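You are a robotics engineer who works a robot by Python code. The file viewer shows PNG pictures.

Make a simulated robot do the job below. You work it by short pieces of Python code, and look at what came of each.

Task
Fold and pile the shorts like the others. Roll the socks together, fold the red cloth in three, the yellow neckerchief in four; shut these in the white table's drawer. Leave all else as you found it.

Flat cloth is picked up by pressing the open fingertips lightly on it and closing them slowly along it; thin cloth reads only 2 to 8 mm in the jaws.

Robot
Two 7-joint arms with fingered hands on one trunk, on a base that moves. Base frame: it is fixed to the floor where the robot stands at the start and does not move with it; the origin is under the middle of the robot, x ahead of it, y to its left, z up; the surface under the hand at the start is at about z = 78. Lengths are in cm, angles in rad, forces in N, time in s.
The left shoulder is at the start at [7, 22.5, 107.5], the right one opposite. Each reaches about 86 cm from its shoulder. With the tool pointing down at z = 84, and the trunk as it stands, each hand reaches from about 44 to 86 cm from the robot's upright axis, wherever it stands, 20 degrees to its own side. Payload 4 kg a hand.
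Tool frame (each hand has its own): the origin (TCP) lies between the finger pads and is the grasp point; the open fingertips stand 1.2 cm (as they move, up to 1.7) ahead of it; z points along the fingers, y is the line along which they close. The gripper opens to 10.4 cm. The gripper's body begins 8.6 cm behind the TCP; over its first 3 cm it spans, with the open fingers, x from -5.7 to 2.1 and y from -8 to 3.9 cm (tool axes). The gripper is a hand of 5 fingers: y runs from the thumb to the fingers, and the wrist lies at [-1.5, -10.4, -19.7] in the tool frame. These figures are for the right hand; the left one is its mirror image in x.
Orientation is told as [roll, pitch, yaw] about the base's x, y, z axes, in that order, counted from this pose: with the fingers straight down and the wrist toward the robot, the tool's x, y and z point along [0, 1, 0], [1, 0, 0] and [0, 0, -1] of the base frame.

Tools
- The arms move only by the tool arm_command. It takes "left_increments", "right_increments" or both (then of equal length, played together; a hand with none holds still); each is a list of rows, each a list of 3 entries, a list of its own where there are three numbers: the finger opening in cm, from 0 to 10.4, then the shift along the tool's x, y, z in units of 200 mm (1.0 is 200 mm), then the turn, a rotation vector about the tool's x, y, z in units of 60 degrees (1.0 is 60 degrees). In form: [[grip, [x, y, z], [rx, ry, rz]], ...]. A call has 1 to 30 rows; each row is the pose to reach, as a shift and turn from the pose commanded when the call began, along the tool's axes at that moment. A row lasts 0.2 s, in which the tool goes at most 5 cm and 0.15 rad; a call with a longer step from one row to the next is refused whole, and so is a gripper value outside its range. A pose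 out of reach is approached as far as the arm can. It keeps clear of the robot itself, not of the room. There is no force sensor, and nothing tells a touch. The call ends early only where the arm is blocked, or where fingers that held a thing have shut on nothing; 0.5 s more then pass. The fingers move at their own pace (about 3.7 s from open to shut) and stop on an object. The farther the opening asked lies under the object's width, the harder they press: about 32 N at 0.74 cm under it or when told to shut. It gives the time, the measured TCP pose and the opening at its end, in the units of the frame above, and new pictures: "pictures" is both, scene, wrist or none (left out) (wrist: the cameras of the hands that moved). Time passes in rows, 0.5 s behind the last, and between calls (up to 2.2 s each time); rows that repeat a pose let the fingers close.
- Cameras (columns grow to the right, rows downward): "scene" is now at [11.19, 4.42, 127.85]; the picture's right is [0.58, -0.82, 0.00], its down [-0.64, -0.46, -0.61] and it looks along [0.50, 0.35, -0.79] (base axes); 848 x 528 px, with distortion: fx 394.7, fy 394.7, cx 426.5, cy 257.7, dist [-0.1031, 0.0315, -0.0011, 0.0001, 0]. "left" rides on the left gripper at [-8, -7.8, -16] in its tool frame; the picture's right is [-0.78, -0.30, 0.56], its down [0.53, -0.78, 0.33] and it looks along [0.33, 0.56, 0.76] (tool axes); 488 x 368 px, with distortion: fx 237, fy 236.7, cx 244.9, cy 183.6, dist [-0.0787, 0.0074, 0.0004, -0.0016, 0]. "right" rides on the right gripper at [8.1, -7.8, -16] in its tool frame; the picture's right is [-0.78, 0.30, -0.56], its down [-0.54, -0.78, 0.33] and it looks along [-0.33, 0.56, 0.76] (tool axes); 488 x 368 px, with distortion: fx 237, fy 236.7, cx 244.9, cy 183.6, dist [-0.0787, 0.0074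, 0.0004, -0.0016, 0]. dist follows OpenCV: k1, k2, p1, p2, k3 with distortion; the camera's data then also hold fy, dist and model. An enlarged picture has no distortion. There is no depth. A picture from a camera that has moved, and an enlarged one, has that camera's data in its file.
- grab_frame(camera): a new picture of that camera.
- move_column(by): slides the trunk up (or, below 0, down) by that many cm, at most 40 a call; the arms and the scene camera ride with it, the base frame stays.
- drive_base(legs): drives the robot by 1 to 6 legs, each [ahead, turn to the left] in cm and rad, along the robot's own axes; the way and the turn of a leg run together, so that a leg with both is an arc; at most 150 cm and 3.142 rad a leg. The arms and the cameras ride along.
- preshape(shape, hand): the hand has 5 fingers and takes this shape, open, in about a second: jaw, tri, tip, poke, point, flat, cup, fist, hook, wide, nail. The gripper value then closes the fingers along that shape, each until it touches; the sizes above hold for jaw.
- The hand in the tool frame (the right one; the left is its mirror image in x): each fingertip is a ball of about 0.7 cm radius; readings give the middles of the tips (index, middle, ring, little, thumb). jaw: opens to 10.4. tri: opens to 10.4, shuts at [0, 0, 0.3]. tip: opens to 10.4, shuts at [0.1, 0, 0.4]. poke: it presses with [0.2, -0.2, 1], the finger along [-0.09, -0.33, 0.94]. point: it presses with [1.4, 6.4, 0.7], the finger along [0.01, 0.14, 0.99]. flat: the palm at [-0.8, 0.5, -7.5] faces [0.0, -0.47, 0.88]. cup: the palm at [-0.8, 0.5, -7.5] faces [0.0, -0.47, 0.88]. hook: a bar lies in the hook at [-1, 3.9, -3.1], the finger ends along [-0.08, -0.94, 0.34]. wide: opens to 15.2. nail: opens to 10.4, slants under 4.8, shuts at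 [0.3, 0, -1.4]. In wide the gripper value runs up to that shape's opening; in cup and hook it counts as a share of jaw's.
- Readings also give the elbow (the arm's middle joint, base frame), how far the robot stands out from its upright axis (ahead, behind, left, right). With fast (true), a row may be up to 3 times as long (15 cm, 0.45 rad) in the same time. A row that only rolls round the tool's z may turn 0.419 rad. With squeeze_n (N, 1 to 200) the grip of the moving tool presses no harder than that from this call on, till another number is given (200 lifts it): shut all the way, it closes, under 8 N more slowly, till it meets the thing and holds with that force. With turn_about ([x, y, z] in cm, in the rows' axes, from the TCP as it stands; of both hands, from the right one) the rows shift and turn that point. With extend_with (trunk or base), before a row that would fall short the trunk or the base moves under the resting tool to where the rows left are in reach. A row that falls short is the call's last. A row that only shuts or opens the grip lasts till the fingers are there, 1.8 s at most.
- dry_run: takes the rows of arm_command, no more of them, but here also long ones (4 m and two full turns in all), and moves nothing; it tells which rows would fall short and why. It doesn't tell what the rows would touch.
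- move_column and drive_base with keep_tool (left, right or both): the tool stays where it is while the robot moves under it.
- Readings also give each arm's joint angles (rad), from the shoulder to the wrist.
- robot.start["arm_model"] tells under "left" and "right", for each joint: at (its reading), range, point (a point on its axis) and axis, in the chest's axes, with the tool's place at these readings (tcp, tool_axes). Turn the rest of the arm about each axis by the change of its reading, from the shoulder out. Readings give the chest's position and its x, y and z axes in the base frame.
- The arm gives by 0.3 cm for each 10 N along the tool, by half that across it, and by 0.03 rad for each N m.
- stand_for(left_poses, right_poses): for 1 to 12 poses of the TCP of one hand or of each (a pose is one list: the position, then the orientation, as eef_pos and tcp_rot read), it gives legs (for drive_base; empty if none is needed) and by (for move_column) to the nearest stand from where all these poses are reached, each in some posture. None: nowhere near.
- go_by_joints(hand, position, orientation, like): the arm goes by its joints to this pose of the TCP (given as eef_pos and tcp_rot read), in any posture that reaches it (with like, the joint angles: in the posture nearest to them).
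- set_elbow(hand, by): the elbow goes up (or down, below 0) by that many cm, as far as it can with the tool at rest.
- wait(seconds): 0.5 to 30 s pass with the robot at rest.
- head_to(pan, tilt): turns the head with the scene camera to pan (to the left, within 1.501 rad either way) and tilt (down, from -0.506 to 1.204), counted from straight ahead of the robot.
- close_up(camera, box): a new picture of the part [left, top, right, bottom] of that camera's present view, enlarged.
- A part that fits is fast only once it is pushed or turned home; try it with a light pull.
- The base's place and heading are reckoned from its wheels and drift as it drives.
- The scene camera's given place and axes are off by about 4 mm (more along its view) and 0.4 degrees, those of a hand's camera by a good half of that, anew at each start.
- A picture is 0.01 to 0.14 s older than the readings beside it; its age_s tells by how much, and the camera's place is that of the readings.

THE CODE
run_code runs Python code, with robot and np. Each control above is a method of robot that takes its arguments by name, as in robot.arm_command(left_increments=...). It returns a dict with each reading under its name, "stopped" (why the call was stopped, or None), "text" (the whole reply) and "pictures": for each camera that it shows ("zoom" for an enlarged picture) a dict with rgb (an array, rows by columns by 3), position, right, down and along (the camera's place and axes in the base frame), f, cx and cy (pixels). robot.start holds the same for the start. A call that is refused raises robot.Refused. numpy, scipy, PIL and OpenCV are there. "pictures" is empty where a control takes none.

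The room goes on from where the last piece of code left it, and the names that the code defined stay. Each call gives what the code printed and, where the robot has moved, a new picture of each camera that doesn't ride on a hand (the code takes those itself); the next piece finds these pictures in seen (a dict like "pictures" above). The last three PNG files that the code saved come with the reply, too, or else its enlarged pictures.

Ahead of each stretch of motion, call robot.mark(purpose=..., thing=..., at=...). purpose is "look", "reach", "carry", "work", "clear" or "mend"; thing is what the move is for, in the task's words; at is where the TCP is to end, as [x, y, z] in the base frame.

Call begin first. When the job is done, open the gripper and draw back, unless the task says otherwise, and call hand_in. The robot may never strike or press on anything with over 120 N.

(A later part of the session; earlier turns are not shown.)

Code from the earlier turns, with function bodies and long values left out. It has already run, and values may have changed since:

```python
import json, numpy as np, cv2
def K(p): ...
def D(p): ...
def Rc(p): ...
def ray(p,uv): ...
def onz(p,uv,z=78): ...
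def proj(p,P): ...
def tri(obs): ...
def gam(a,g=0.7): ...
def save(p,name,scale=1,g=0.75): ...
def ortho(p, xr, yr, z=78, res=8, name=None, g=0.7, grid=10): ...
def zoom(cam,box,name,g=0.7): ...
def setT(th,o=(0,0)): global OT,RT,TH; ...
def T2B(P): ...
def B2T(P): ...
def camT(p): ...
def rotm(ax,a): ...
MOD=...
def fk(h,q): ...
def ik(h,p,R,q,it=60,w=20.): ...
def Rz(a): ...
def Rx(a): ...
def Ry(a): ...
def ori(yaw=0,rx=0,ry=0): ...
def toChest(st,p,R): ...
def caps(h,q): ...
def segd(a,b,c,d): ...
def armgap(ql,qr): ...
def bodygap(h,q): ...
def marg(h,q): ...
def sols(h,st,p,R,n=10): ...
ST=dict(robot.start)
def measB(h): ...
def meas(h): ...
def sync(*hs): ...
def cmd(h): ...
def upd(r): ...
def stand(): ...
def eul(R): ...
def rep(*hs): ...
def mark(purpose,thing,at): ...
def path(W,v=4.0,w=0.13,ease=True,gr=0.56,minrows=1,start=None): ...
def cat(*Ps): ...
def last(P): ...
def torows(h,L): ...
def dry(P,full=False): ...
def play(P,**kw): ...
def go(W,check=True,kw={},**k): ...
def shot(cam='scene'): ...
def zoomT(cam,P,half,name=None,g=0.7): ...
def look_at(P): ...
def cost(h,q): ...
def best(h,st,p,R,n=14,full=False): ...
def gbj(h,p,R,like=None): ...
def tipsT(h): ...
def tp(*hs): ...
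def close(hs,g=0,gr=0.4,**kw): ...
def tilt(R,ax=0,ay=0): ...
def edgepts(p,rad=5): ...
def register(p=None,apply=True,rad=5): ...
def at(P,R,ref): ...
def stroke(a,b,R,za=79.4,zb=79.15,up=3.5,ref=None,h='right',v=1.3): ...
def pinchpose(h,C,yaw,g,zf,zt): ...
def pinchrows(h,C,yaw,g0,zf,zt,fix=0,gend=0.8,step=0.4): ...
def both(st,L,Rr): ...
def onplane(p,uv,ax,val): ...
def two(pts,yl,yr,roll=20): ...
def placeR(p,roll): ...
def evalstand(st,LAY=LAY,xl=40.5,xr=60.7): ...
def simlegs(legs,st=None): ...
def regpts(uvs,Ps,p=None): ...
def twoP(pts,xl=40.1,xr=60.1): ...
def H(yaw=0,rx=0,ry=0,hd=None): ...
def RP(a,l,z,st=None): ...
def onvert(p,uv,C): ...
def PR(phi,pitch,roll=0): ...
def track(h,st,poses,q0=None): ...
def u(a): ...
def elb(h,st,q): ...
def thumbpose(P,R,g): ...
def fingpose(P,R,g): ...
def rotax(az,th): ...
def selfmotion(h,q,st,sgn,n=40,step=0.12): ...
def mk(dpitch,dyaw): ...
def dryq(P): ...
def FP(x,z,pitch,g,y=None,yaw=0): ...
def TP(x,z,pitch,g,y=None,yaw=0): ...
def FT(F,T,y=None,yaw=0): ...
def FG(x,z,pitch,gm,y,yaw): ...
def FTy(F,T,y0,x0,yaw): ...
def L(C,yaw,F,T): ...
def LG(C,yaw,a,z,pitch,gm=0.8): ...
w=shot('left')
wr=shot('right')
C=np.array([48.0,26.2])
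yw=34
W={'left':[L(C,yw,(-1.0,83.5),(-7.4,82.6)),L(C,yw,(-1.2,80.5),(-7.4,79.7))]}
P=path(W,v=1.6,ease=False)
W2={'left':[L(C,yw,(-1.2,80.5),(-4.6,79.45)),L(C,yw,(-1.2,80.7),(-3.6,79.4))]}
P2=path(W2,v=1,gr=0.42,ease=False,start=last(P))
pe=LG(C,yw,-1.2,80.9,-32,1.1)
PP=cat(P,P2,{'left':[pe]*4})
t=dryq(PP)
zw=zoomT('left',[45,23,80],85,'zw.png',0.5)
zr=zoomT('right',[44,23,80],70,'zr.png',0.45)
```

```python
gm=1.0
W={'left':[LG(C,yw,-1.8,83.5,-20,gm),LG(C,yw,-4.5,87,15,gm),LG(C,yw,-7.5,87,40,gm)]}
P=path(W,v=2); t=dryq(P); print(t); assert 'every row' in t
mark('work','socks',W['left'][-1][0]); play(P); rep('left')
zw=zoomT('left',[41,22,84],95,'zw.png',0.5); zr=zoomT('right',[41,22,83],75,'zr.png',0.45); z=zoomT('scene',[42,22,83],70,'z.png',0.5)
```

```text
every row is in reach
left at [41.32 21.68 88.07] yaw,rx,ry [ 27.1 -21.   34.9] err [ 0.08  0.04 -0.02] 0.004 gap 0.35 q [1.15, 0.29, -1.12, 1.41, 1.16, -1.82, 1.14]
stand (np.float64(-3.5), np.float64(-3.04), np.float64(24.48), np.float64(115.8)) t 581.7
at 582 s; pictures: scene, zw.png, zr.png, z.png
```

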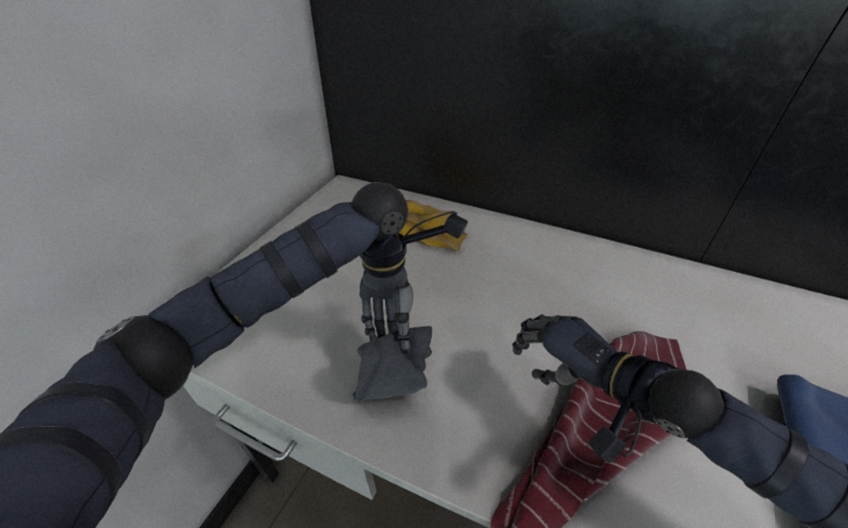

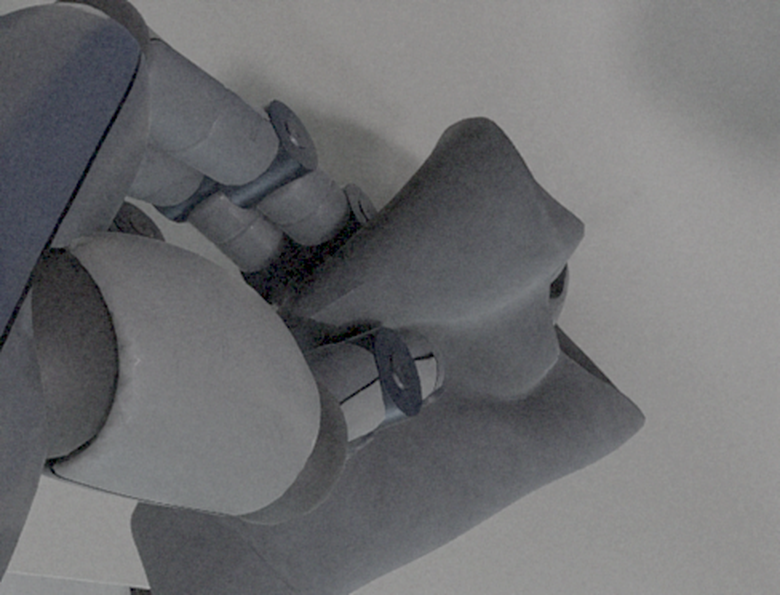

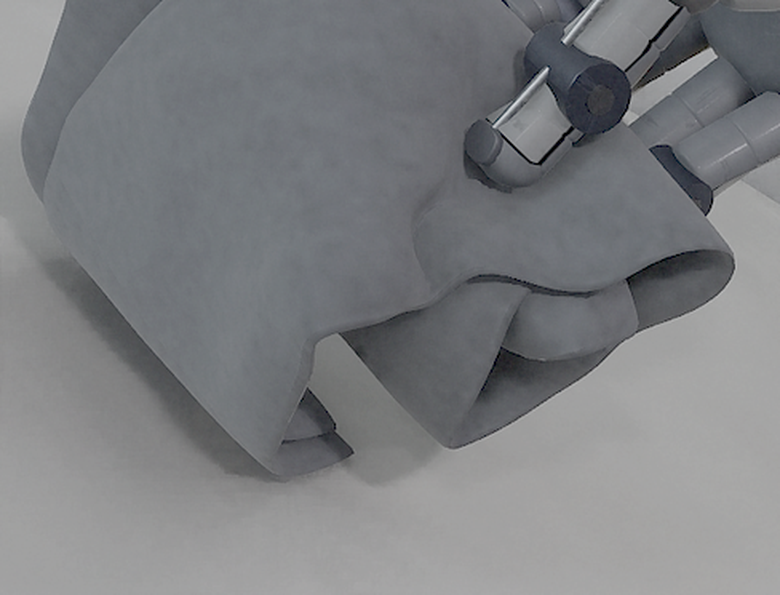

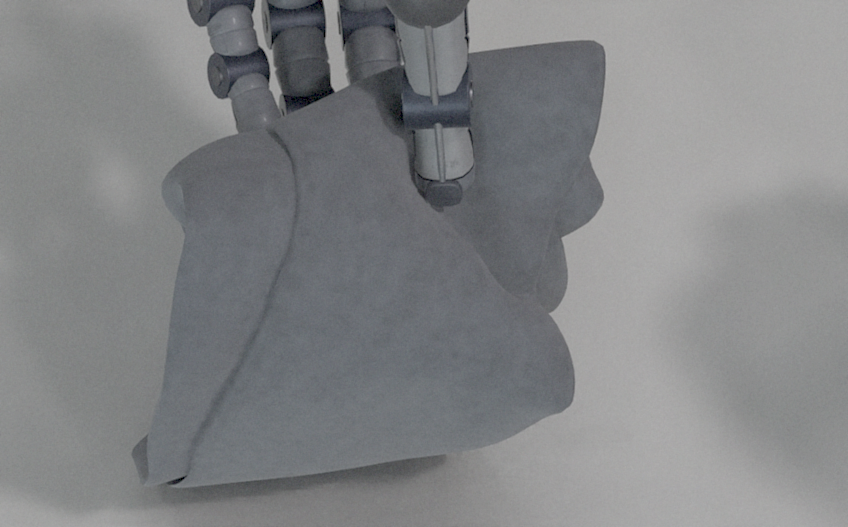

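```python
import inspect
print(stand()); print(meas('left'),meas('right'))
```

```text
(np.float64(-3.5), np.float64(-3.04), np.float64(24.48), np.float64(115.8))
(array([41.31945891, 21.68237274, 88.07      ]), array([[-0.55603923,  0.63731954, -0.53352056],
       [ 0.83115464,  0.42517949, -0.35833556],
       [-0.00153226, -0.64268672, -0.76612756]])) (array([47.27005552,  2.8204826 , 87.13      ]), array([[-0.87926624,  0.41093526,  0.24087985],
       [ 0.47632751,  0.76038208,  0.44151013],
       [-0.00172864,  0.50294265, -0.86431806]]))
at 582 s; pictures: none, as the robot has not moved
```

```python
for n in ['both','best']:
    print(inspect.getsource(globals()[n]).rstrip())
p=shot(); save(p,'scene.png')
zoomT('right',(41.3,21.7,83),45,'zr.png')
zoomT('scene',(41.3,21.7,82),70,'zs.png')
```

```text
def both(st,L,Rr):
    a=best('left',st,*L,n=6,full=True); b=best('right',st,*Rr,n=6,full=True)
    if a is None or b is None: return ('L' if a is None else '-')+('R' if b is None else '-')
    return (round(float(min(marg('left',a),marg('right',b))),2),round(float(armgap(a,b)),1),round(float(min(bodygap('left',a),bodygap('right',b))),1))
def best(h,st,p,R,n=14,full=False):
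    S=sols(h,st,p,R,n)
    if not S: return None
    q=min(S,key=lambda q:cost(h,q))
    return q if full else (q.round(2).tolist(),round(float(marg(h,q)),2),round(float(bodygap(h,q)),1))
at 582 s; pictures: scene.png, zr.png, zs.png
```

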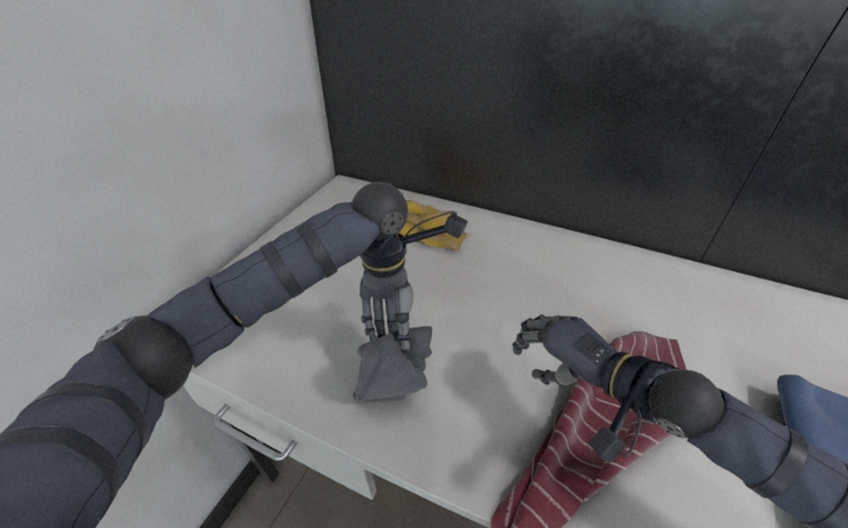

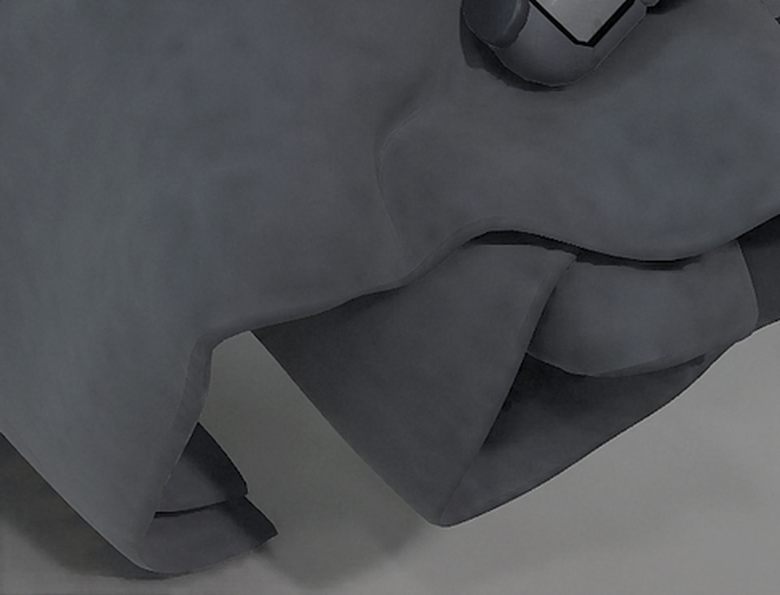

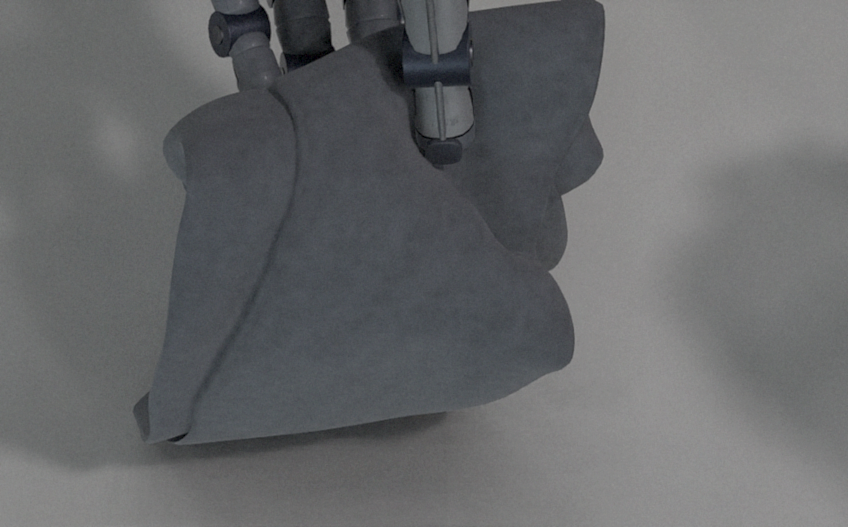

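```python
C=(48.0,26.2); yw=34
W={'left':[LG(C,yw,-9.8,85.0,43,1.0),LG(C,yw,-10.3,83.0,46,1.0),LG(C,yw,-8.6,81.2,49,1.0),LG(C,yw,-7.0,80.4,50,1.0)]}
P=path(W,v=1.2)
print(dryq(P))
mark('work','socks',W['left'][-1][0])
play(P); rep('left'); print(tipsT('left').round(1))
zoomT('right',(41.3,21.7,81),70,'zr.png')
z=zoomT('scene',(41.3,21.7,80),70,'zs.png')
```

```text
every row is in reach
left at [41.9  22.07 81.54] yaw,rx,ry [ 23.9 -25.4  44.4] err [ 0.07  0.04 -0.05] 0.007 gap 0.35 q [1.13, 0.22, -1.21, 1.1, 1.25, -1.72, 0.99]
stand (np.float64(-3.52), np.float64(-3.04), np.float64(24.48), np.float64(115.78)) t 584.7
[[42.5 22.  80.4]
 [41.6 23.2 80.5]
 [40.5 24.5 81.1]
 [40.6 26.3 81.8]
 [41.6 21.3 82. ]]
at 585 s; pictures: scene, zr.png, zs.png
```

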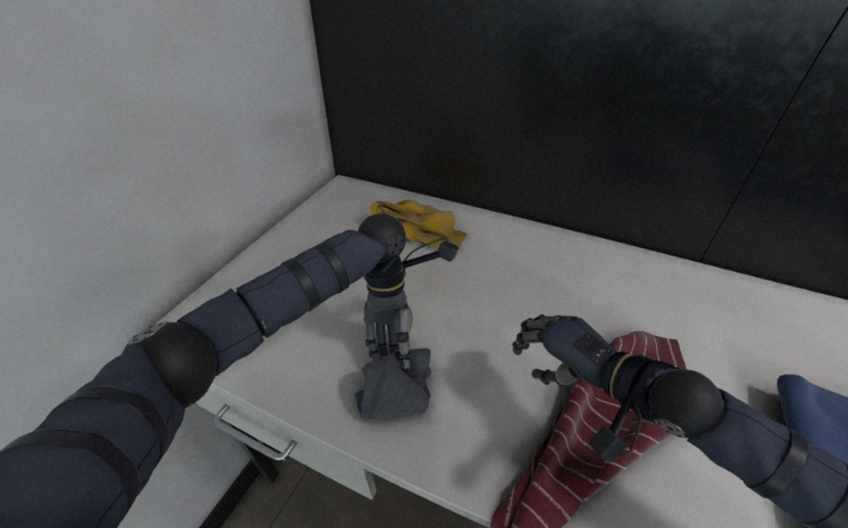

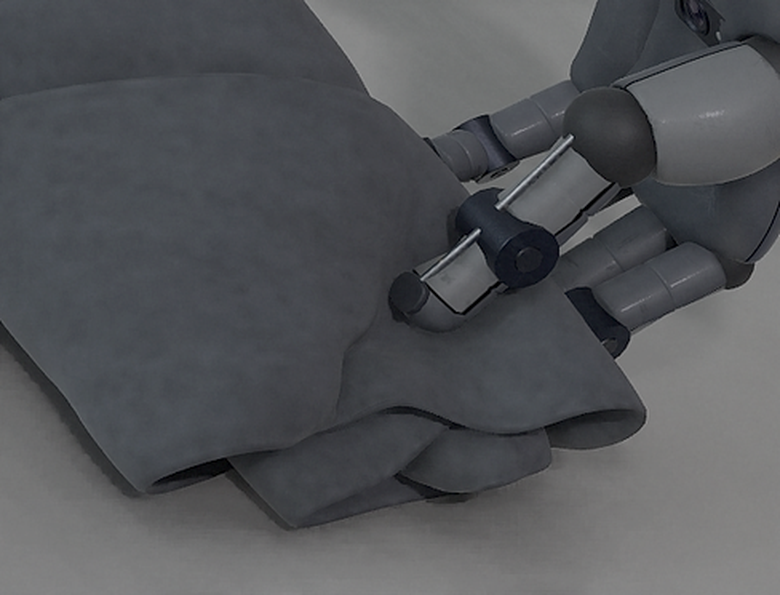

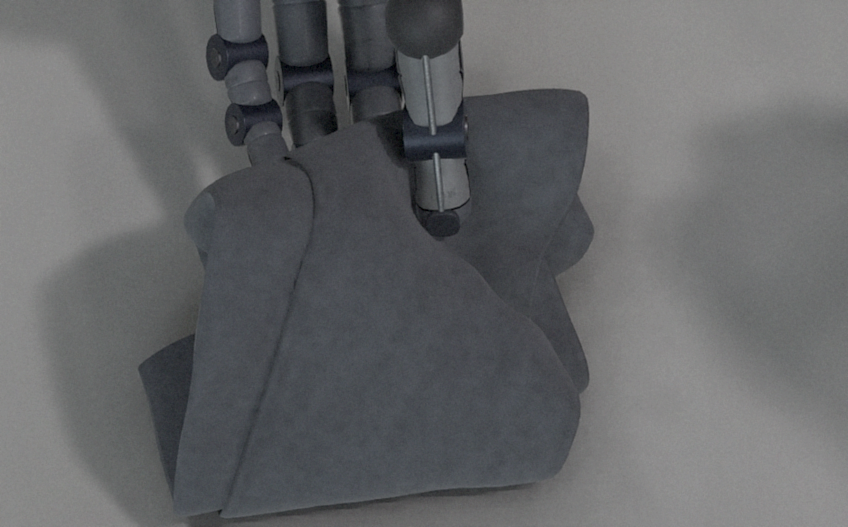

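```python
Cp=np.array(C)-7*u(yw)
W={'left':[L(Cp,yw,(1.6,79.9),(-1.1,81.6)),L(Cp,yw,(4.6,79.9),(-1.2,81.0)),L(Cp,yw,(5.8,82.5),(-1.4,81.2)),L(Cp,yw,(4.2,89),(-3.0,88))]}
P=path(W,v=1.5)
print(dryq(P))
mark('clear','socks',W['left'][-1][0])
play(P); rep('left')
zoomT('right',(40,21,80),70,'zr.png')
z=zoomT('scene',(40,21,80),70,'zs.png')
ortho(z,(28,56),(6,36),80,20,'o.png',grid=5);
```

```text
every row is in reach
left at [42.7  22.59 88.89] yaw,rx,ry [33.6  4.2 -6.7] err [ 0.03 -0.01 -0.03] 0.006 gap 5.81 q [1.16, 0.42, -1.41, 1.97, 0.43, -1.72, 1.55]
stand (np.float64(-3.52), np.float64(-3.05), np.float64(24.48), np.float64(115.88)) t 589.1
at 589 s; pictures: scene, zr.png, zs.png, o.png
```

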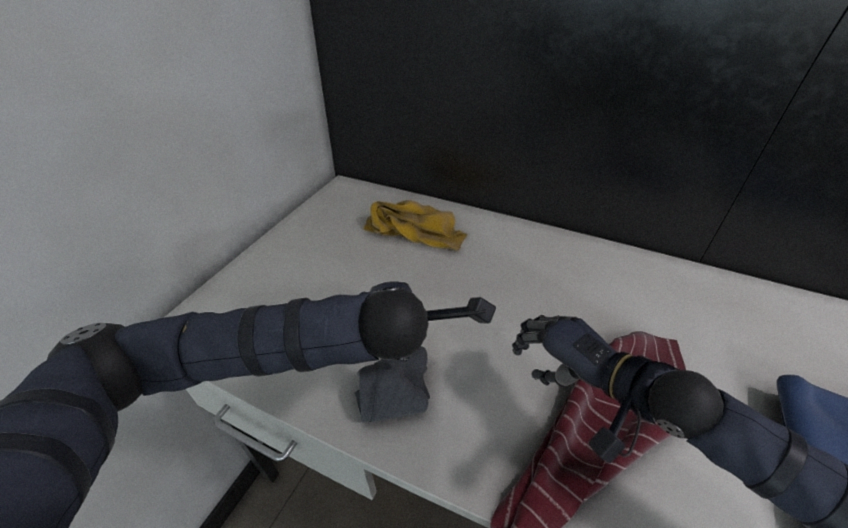

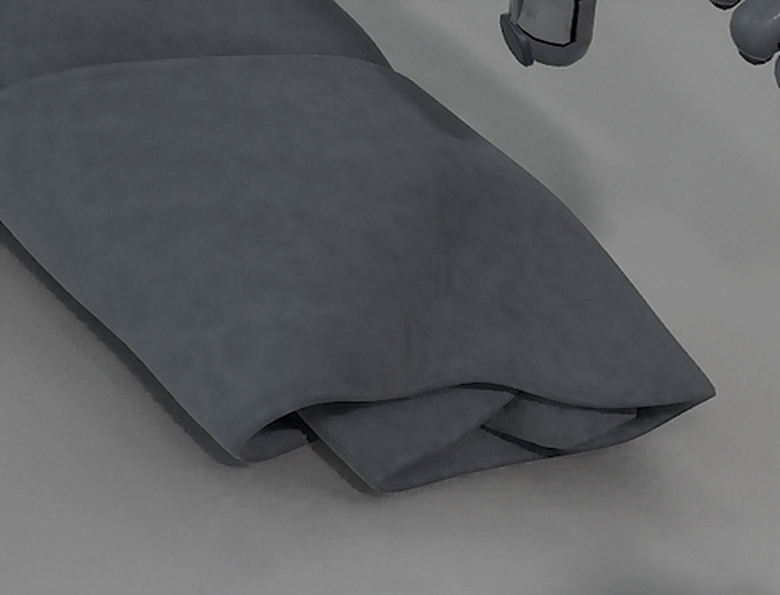

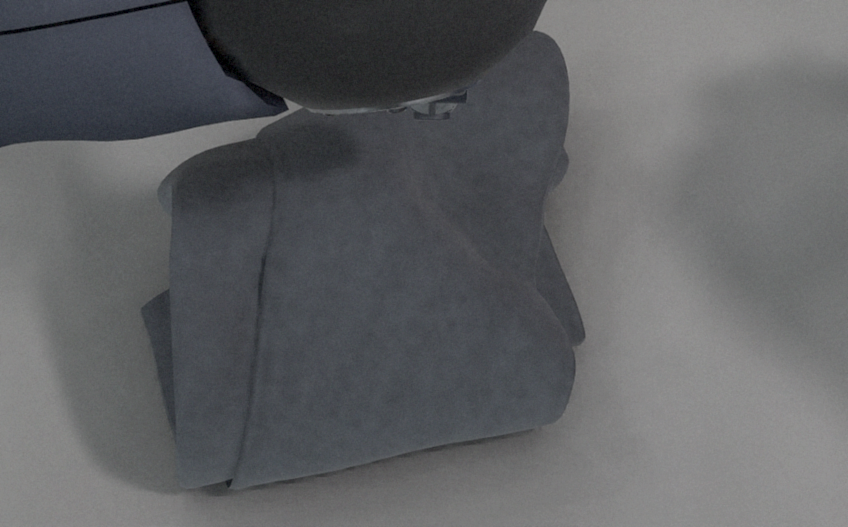

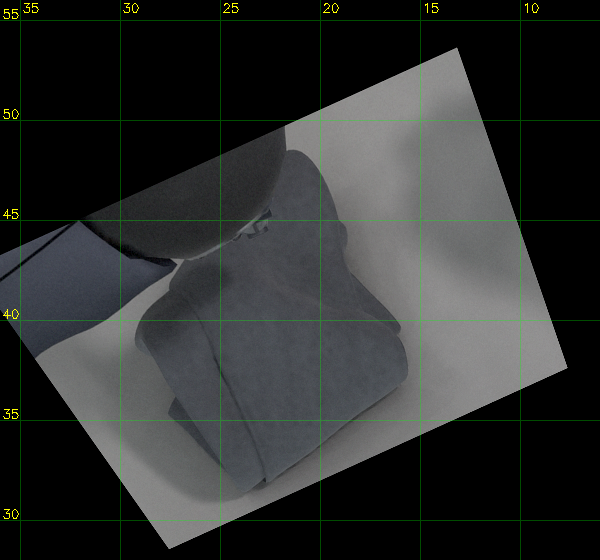

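```python
p=shot(); ortho(p,(10,90),(-45,25),78,10,'o.png');
z=zoomT('scene',(50,-12,78),170,'zs.png')
save(shot('right'),'r.png',1.6)
print(MOD['left']['lim'],MOD['right']['lim'])
```

```text
[[-1.15192  2.96706]
 [-0.40143  2.56563]
 [-2.56563  2.56563]
 [ 0.03491  2.51327]
 [-2.86234  2.86234]
 [-2.00713  2.00713]
 [-3.00197  3.00197]] [[-1.15192  2.96706]
 [-0.40143  2.56563]
 [-2.56563  2.56563]
 [ 0.03491  2.51327]
 [-2.86234  2.86234]
 [-2.00713  2.00713]
 [-3.00197  3.00197]]
at 589 s; pictures: o.png, zs.png, r.png
```

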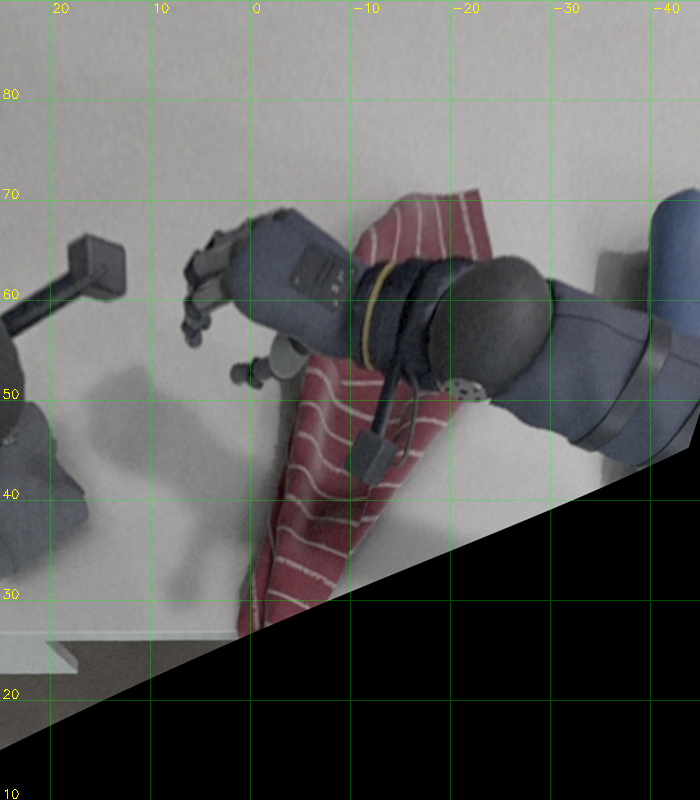

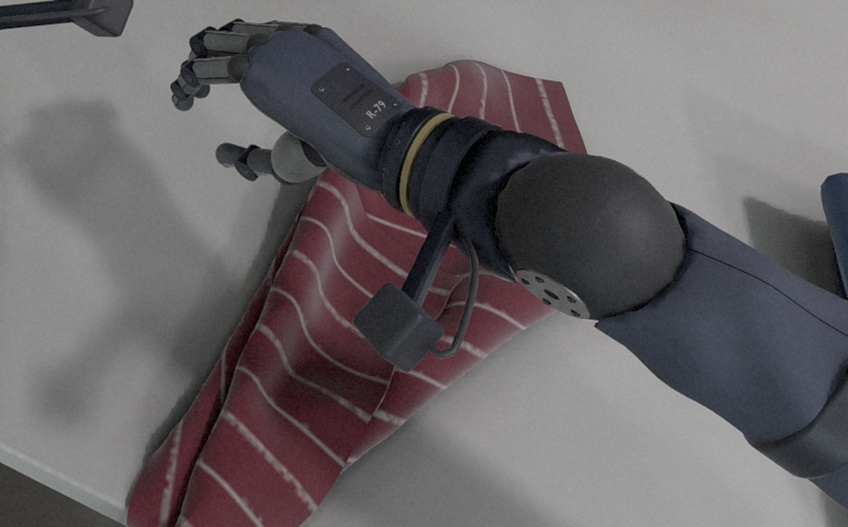

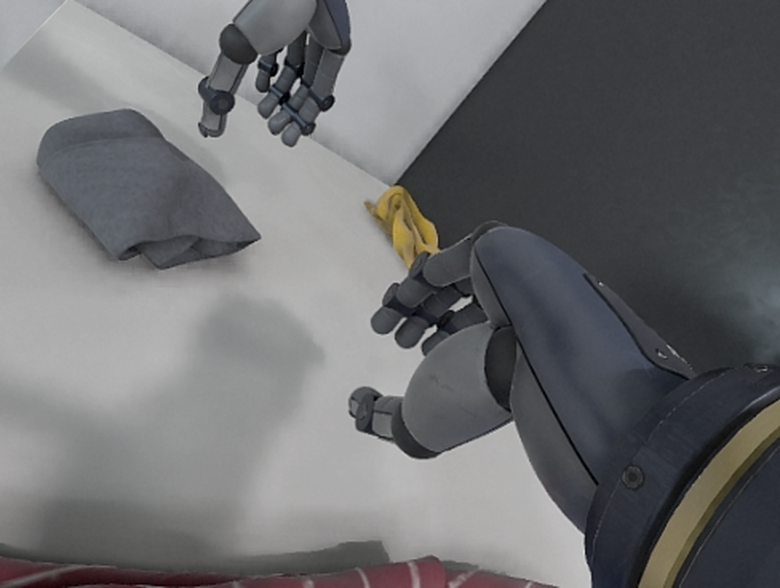

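```python
RL=ori(0,-20,-85); RR=ori(0,20,-85)
for legs in ([[-17,-0.428]],[[-8,0],[-10,-0.428]],[[-12,0],[-7,-0.428]],[[-12,0],[-4,-0.428]]):
    x,y,h=simlegs(legs); st=(x,y,h,116)
    print(' A',best('left',st,[23,-2,78.5],RL,6),' B',best('right',st,[50,-16,79.5],ori(20),6))
    print(' hang',both(st,([24,5,122],ori(0,-20,-30)),([24,-26,122],ori(0,20,-30))),
      'far',both(st,([60,5,92],ori(0,-20,-10)),([60,-26,92],ori(0,20,-10))),both(st,([60,5,92],ori(0,-20,5)),([60,-26,92],ori(0,20,5))),
      'edge',both(st,([24,2,78.5],RL),([24,-23,78.5],RR)),'lay',both(st,([56,2,81],ori(0,-20,10)),([56,-23,81],ori(0,20,10))),both(st,([56,2,81],ori(0,-20,0)),([56,-23,81],ori(0,20,0))))
```

```text
-> -20.0 -6.6 -0.0
 A ([0.12, 0.47, -1.21, 1.46, -2.18, -1.28, 2.49], 0.51, 9.7)  B ([0.87, 0.2, -0.7, 1.09, 0.54, -1.08, 0.16], 0.6, 25.5)
 hang (0.05, 20.7, 13.2) far (0.57, 20.7, 27.9) LR edge (0.41, 14.7, 11.4) lay (0.23, 14.7, 26.3) (0.5, 14.7, 25.6)
  -> -10.8 -6.4 24.5
  -> -20.5 -8.5 -0.0
 A ([0.1, 0.5, -1.16, 1.47, -2.2, -1.27, 2.54], 0.46, 10.4)  B ([0.91, 0.17, -0.76, 1.03, 0.56, -1.05, 0.2], 0.58, 25.5)
 hang (0.06, 20.7, 14.3) far (0.59, 20.7, 28.4) LR edge (0.36, 14.7, 12.3) lay (0.09, 14.7, 26.1) (0.58, 14.7, 27.2)
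  -> -14.4 -8.0 24.5
  -> -21.2 -9.5 -0.0
 A ([0.1, 0.52, -1.13, 1.46, -2.21, -1.25, 2.57], 0.43, 11.3)  B ([0.94, 0.14, -0.77, 0.97, 0.55, -1.03, 0.19], 0.54, 25.2)
 hang (0.08, 20.7, 15.4) far (0.58, 20.7, 28.6) LR edge (0.47, 14.7, 13.1) lay LR (0.52, 14.7, 26.5)
  -> -14.4 -8.0 24.5
  -> -18.3 -8.9 -0.0
 A ([0.07, 0.53, -1.19, 1.51, -2.2, -1.3, 2.51], 0.49, 8.3)  B ([0.84, 0.19, -0.72, 1.17, 0.49, -1.12, 0.23], 0.59, 24.7)
 hang LR far (0.64, 20.7, 28.5) (0.5, 20.7, 28.8) edge (0.39, 14.7, 10.4) lay (0.51, 14.7, 26.6) (0.58, 14.7, 26.1)
at 589 s; pictures: none, as the robot has not moved
```

```python
mark('reach','red cloth',[23,-2,79])
upd(robot.drive_base(legs=[[-15,-0.428]])); sync()
upd(robot.head_to(pan=0.0,tilt=0.78))
raw=robot.grab_frame(camera='scene')['pictures']['scene']; register(camT(raw),rad=3.5)
raw=robot.grab_frame(camera='scene')['pictures']['scene']; register(camT(raw),rad=2)
rep()
p=shot(); ortho(p,(10,90),(-45,30),78,10,'o.png');
z=zoomT('scene',(45,-10,78),150,'zs.png')
```

```text
reg dX,dY,deg [-0.42  0.49] -1.0 {'near': (16, 0.06), 'far': (69, 0.0), 'right': (32, -0.02), 'left': (41, 0.04)}
reg dX,dY,deg [ 0.02 -0.03] 0.03 {'near': (13, 0.05), 'far': (69, 0.02), 'right': (32, -0.02), 'left': (41, 0.02)}
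left at [34.72 -1.74 88.83] yaw,rx,ry [ 9.3  1.1 -7.8] err [ 0.06  0.01 -0.04] 0.0 gap 5.81 q [1.16, 0.42, -1.41, 1.97, 0.42, -1.72, 1.55]
right at [ 30.59 -21.62  87.17] yaw,rx,ry [ 33.1  17.5 -25. ] err [ 0.04 -0.01 -0.04] 0.002 gap 3.08 q [0.18, 1.01, -0.56, 2.2, 0.6, -0.5, 0.36]
stand (np.float64(-18.02), np.float64(-5.76), np.float64(-0.19), np.float64(115.88)) t 592.2
at 592 s; pictures: scene, o.png, zs.png
```

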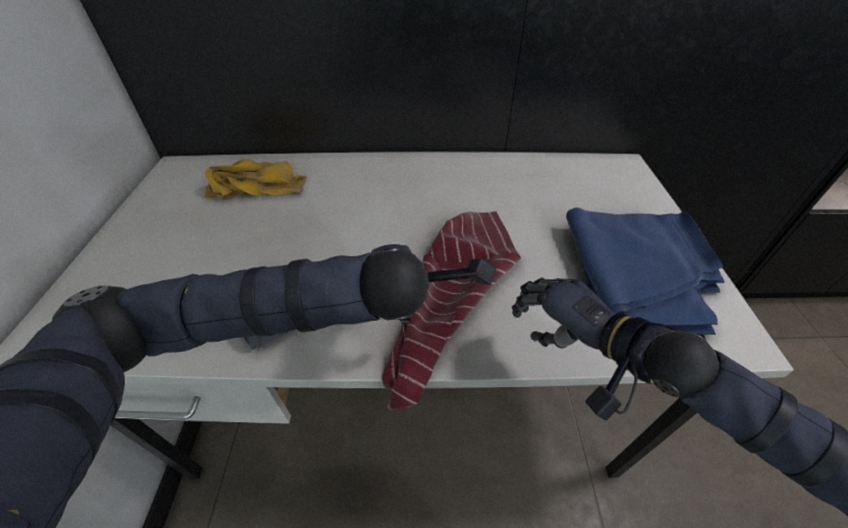

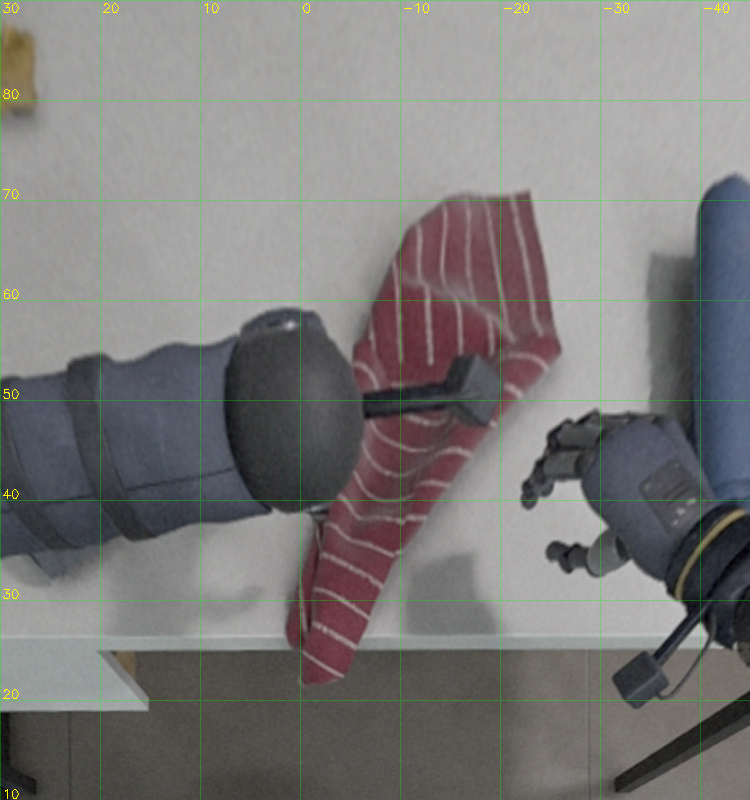

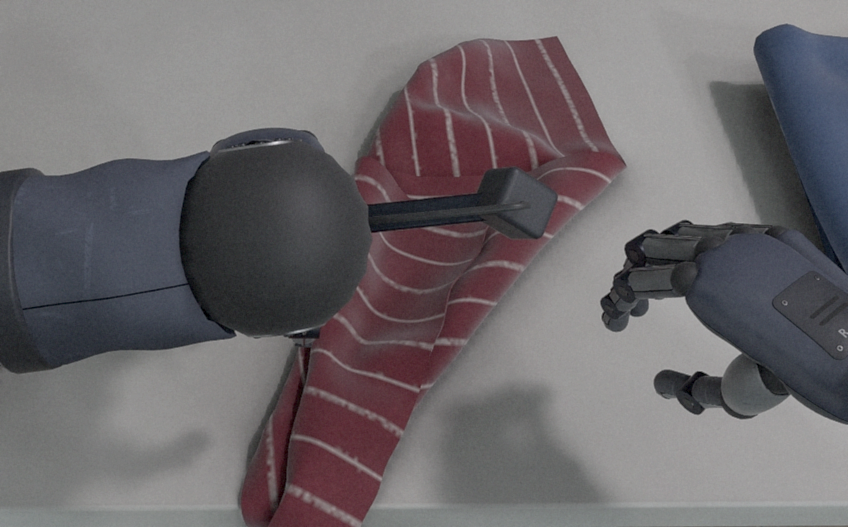

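```python
zA=zoomT('scene',(24,-2,77),70,'zs.png')
save(shot('right'),'r.png',1.6)
zl=shot('left'); save(zl,'l.png',1.6)
```

```text
at 592 s; pictures: zs.png, r.png, l.png
```

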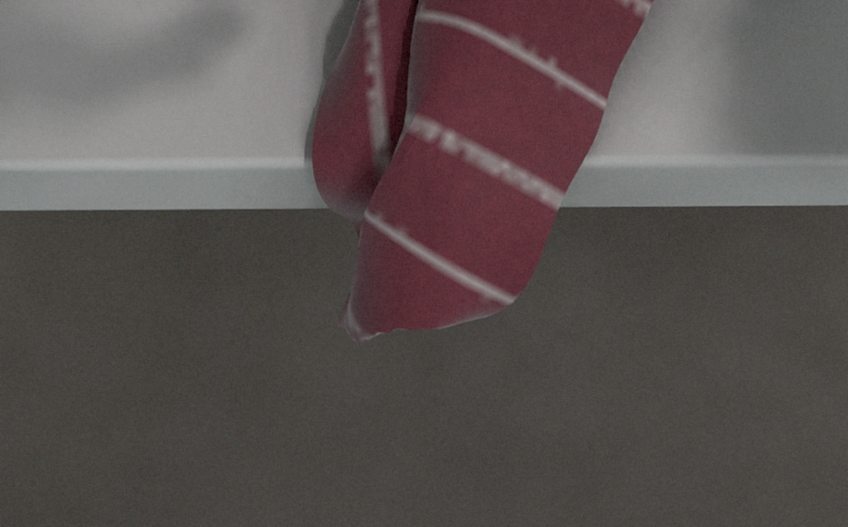

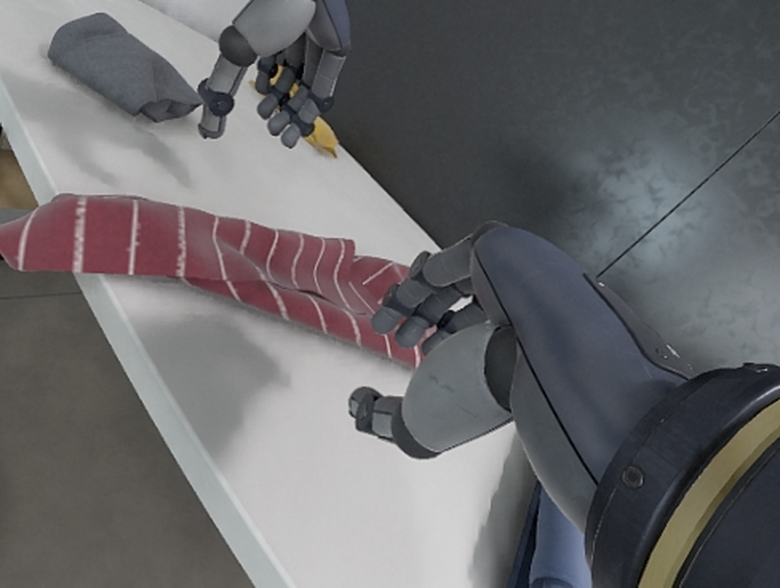

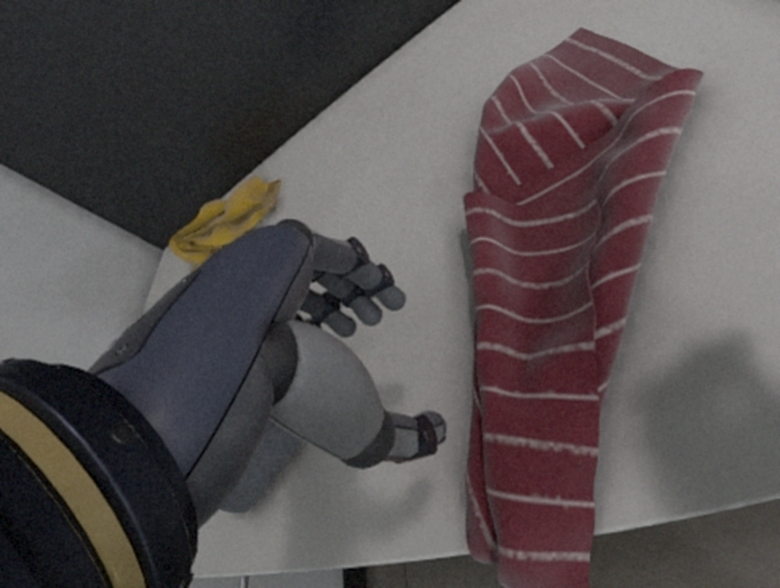

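```python
zB1=zoomT('left',(50,-15,79),55,'zl.png')
zB2=zoomT('right',(46,-13,79),70,'zr.png')
zA2=zoomT('right',(24,-2,78),60,'zr2.png')
```

```text
at 592 s; pictures: zl.png, zr.png, zr2.png
```

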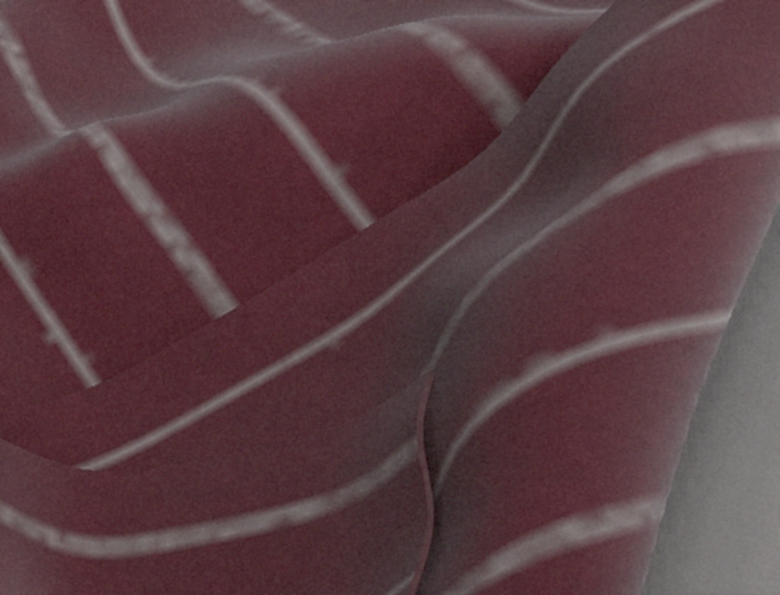

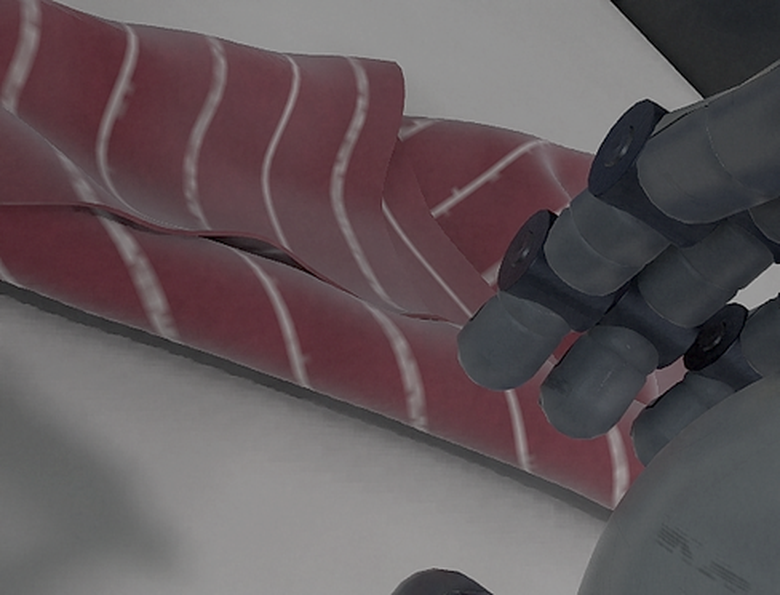

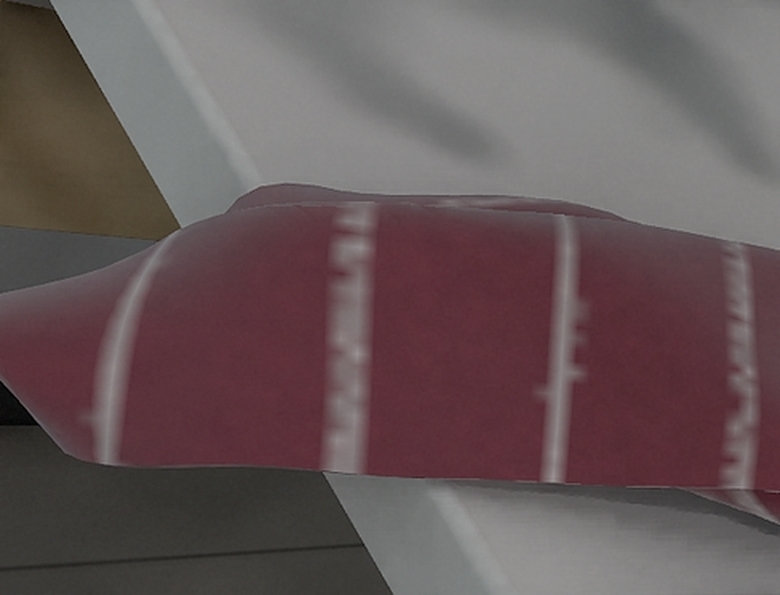

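```python
s=1.6
def T2(p1,a,p2,b,s1=1.6,s2=1.6): 
    X,e=tri([(p1,np.array(a)/s1),(p2,np.array(b)/s2)]); return X.round(2),e
print('A stripe1 right',T2(zA,(513,302),zA2,(106,462),1))
print('A stripe1 left',T2(zA,(366,214),zA2,(178,230),1))
print('A stripe2 right',T2(zA,(560,203),zA2,(343,471),1))
print('A stripe3 right',T2(zA,(605,105),zA2,(551,482),1))
print('tip',onplane(zA,[(352,338)],2,77),onplane(zA,[(352,338)],2,75.5),onplane(zA,[(352,338)],2,78.5))
print('B stripe end',T2(zB1,(418,452),zB2,(395,312)))
print('B next stripe end',T2(zB1,(412,580),zB2,(288,250)))
print('long edge pt',T2(zB1,(85,467),zB2,(386,203)))
print('B',onplane(zB1,[np.array((432,372))/s],2,80.3))
ortho(zl,(20,75),(-32,8),80,16,'o.png',grid=5);
```

```text
A stripe1 right (array([22.58, -4.36, 76.88]), [0.21, 0.21])
A stripe1 left (array([24.34, -0.31, 78.39]), [0.25, 0.25])
A stripe2 right (array([24.94, -5.63, 77.88]), [0.22, 0.22])
A stripe3 right (array([27.38, -6.88, 78.78]), [0.26, 0.26])
tip [[ 2.177e+01 -2.000e-02  7.700e+01]] [[22.43  0.13 75.5 ]] [[21.11 -0.16 78.5 ]]
B stripe end (array([ 45.56, -13.93,  79.48]), [0.59, 0.59])
B next stripe end (array([ 41.6 , -12.39,  80.86]), [1.09, 1.09])
long edge pt (array([50.45, -9.09, 78.65]), [0.09, 0.09])
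B [[ 46.93 -15.1   80.3 ]]
at 592 s; pictures: o.png
```

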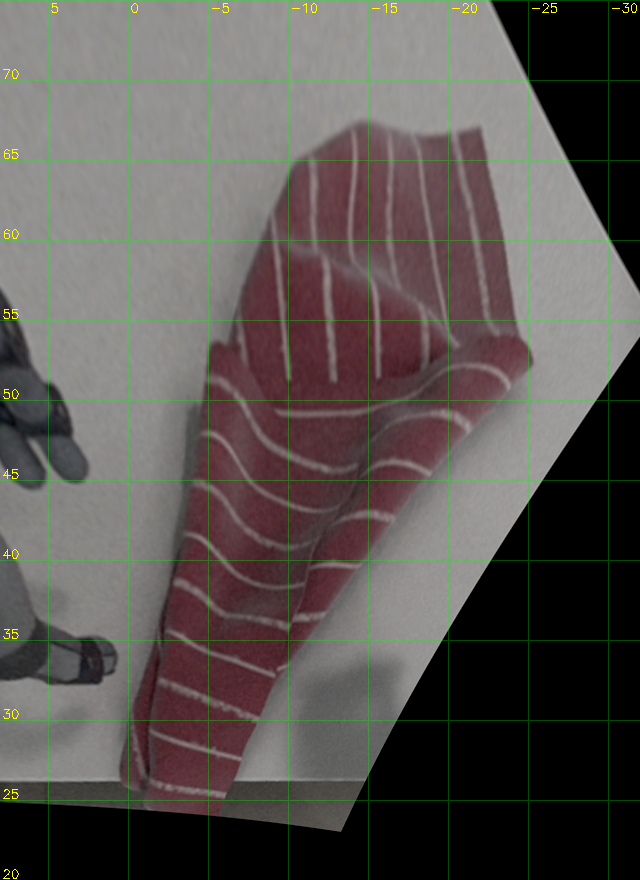

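```python
RA=ori(0,-5,-82)
yB=68; g0=5.5; thB=np.array([44.6,-13.0]); CB=thB+u(yB)*(g0/2+0.75)
pB=pinchpose('right',CB,yB,g0,78.45,78.4)
W={'left':[([25,1,88.5],ori(0,-3,-40),6.2),([16.5,0,83],ori(0,-5,-70),6.6),([17.5,-1.4,78.2],RA,7)],
   'right':[([35,-18,88.5],PR(64,-20),4),([42,-13,88],PR(66,-8),5),(pB[0]+[0,0,5.5],pB[1],g0)]}
P=path(W); print(dryq(P))
st=stand()
for h in W:
    tr=track(h,st,[(p,R) for p,R,g in P[h]],ST[h+'_joint angles']); print(h,[ (np.round(q,2).tolist(),round(e,2)) for q,e in tr[::4]+tr[-1:]])
```

```text
every row is in reach
left [([1.15, 0.44, -1.44, 2.02, 0.38, -1.72, 1.57], np.float64(0.0)), ([1.04, 0.58, -1.79, 2.35, -0.33, -1.79, 1.72], np.float64(0.01)), ([0.73, 0.5, -2.14, 2.16, -1.26, -1.98, 1.75], np.float64(0.01)), ([0.5, 0.37, -2.04, 1.56, -1.6, -1.98, 1.98], np.float64(0.0)), ([0.5, 0.37, -2.04, 1.56, -1.6, -1.98, 1.98], np.float64(0.0))]
right [([0.26, 1.04, -0.63, 2.17, 0.69, -0.47, 0.3], np.float64(0.02)), ([0.82, 0.99, -1.02, 1.88, 1.62, -0.63, -0.55], np.float64(0.01)), ([1.03, 0.72, -1.11, 1.61, 1.54, -0.88, -0.48], np.float64(0.01)), ([1.17, 0.37, -1.21, 1.14, 1.5, -1.02, -0.59], np.float64(0.01)), ([1.17, 0.37, -1.21, 1.14, 1.5, -1.02, -0.59], np.float64(0.01))]
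at 592 s; pictures: scene
```

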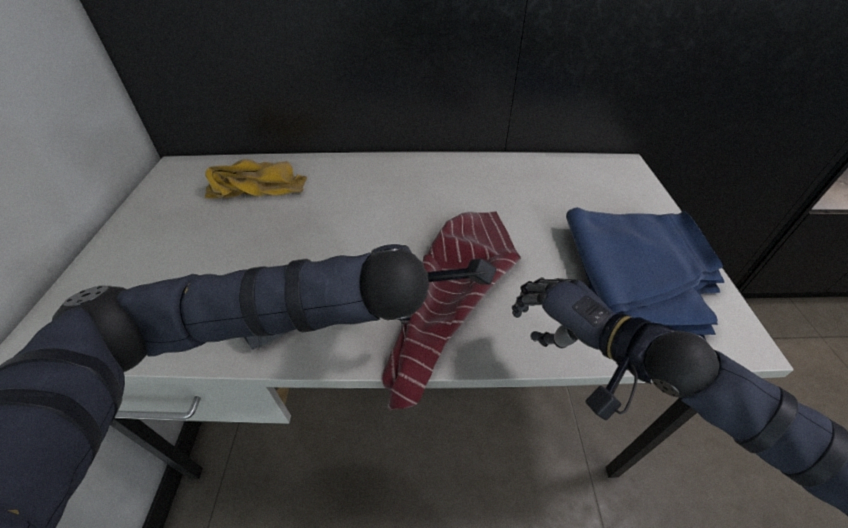

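```python
RA=ori(0,-12,-82)
W['left']=[([26,1.5,88.5],ori(0,-6,-40),6.2),([18.5,1,83.5],ori(0,-12,-70),6.6),([19,-0.9,78.0],RA,7)]
P=path(W); print(dryq(P))
mark('reach','red cloth',[24.2,-2,77.6])
play(P); rep(); print(tipsT('left').round(1),tipsT('right').round(1))
zA3=zoomT('left',(23,-2,77),90,'zl.png')
zB3=zoomT('right',(46,-11,79.5),90,'zr.png')
```

```text
every row is in reach
left at [19.01 -0.9  77.93] yaw,rx,ry [  0.2 -12.2 -81.9] err [ 0.01  0.   -0.07] 0.006 gap 6.98 q [0.4, 0.48, -1.84, 1.57, -1.75, -1.74, 2.14]
right at [45.98 -9.69 84.9 ] yaw,rx,ry [67.9  1.  -0.2] err [ 0.07  0.07 -0.05] 0.004 gap 5.42 q [1.16, 0.36, -1.18, 1.13, 1.48, -1.04, -0.6]
stand (np.float64(-18.02), np.float64(-5.72), np.float64(-0.18), np.float64(115.95)) t 595.2
[[19.8 -1.6 82. ]
 [20.2  0.1 82. ]
 [20.1  1.8 82. ]
 [19.4  3.6 82.3]
 [18.7 -0.9 73.7]] [[ 46.7  -6.4  84.6]
 [ 48.3  -6.9  84.6]
 [ 49.9  -7.5  84.9]
 [ 51.4  -8.   86.2]
 [ 44.7 -13.   84.5]]
at 595 s; pictures: scene, zl.png, zr.png
```

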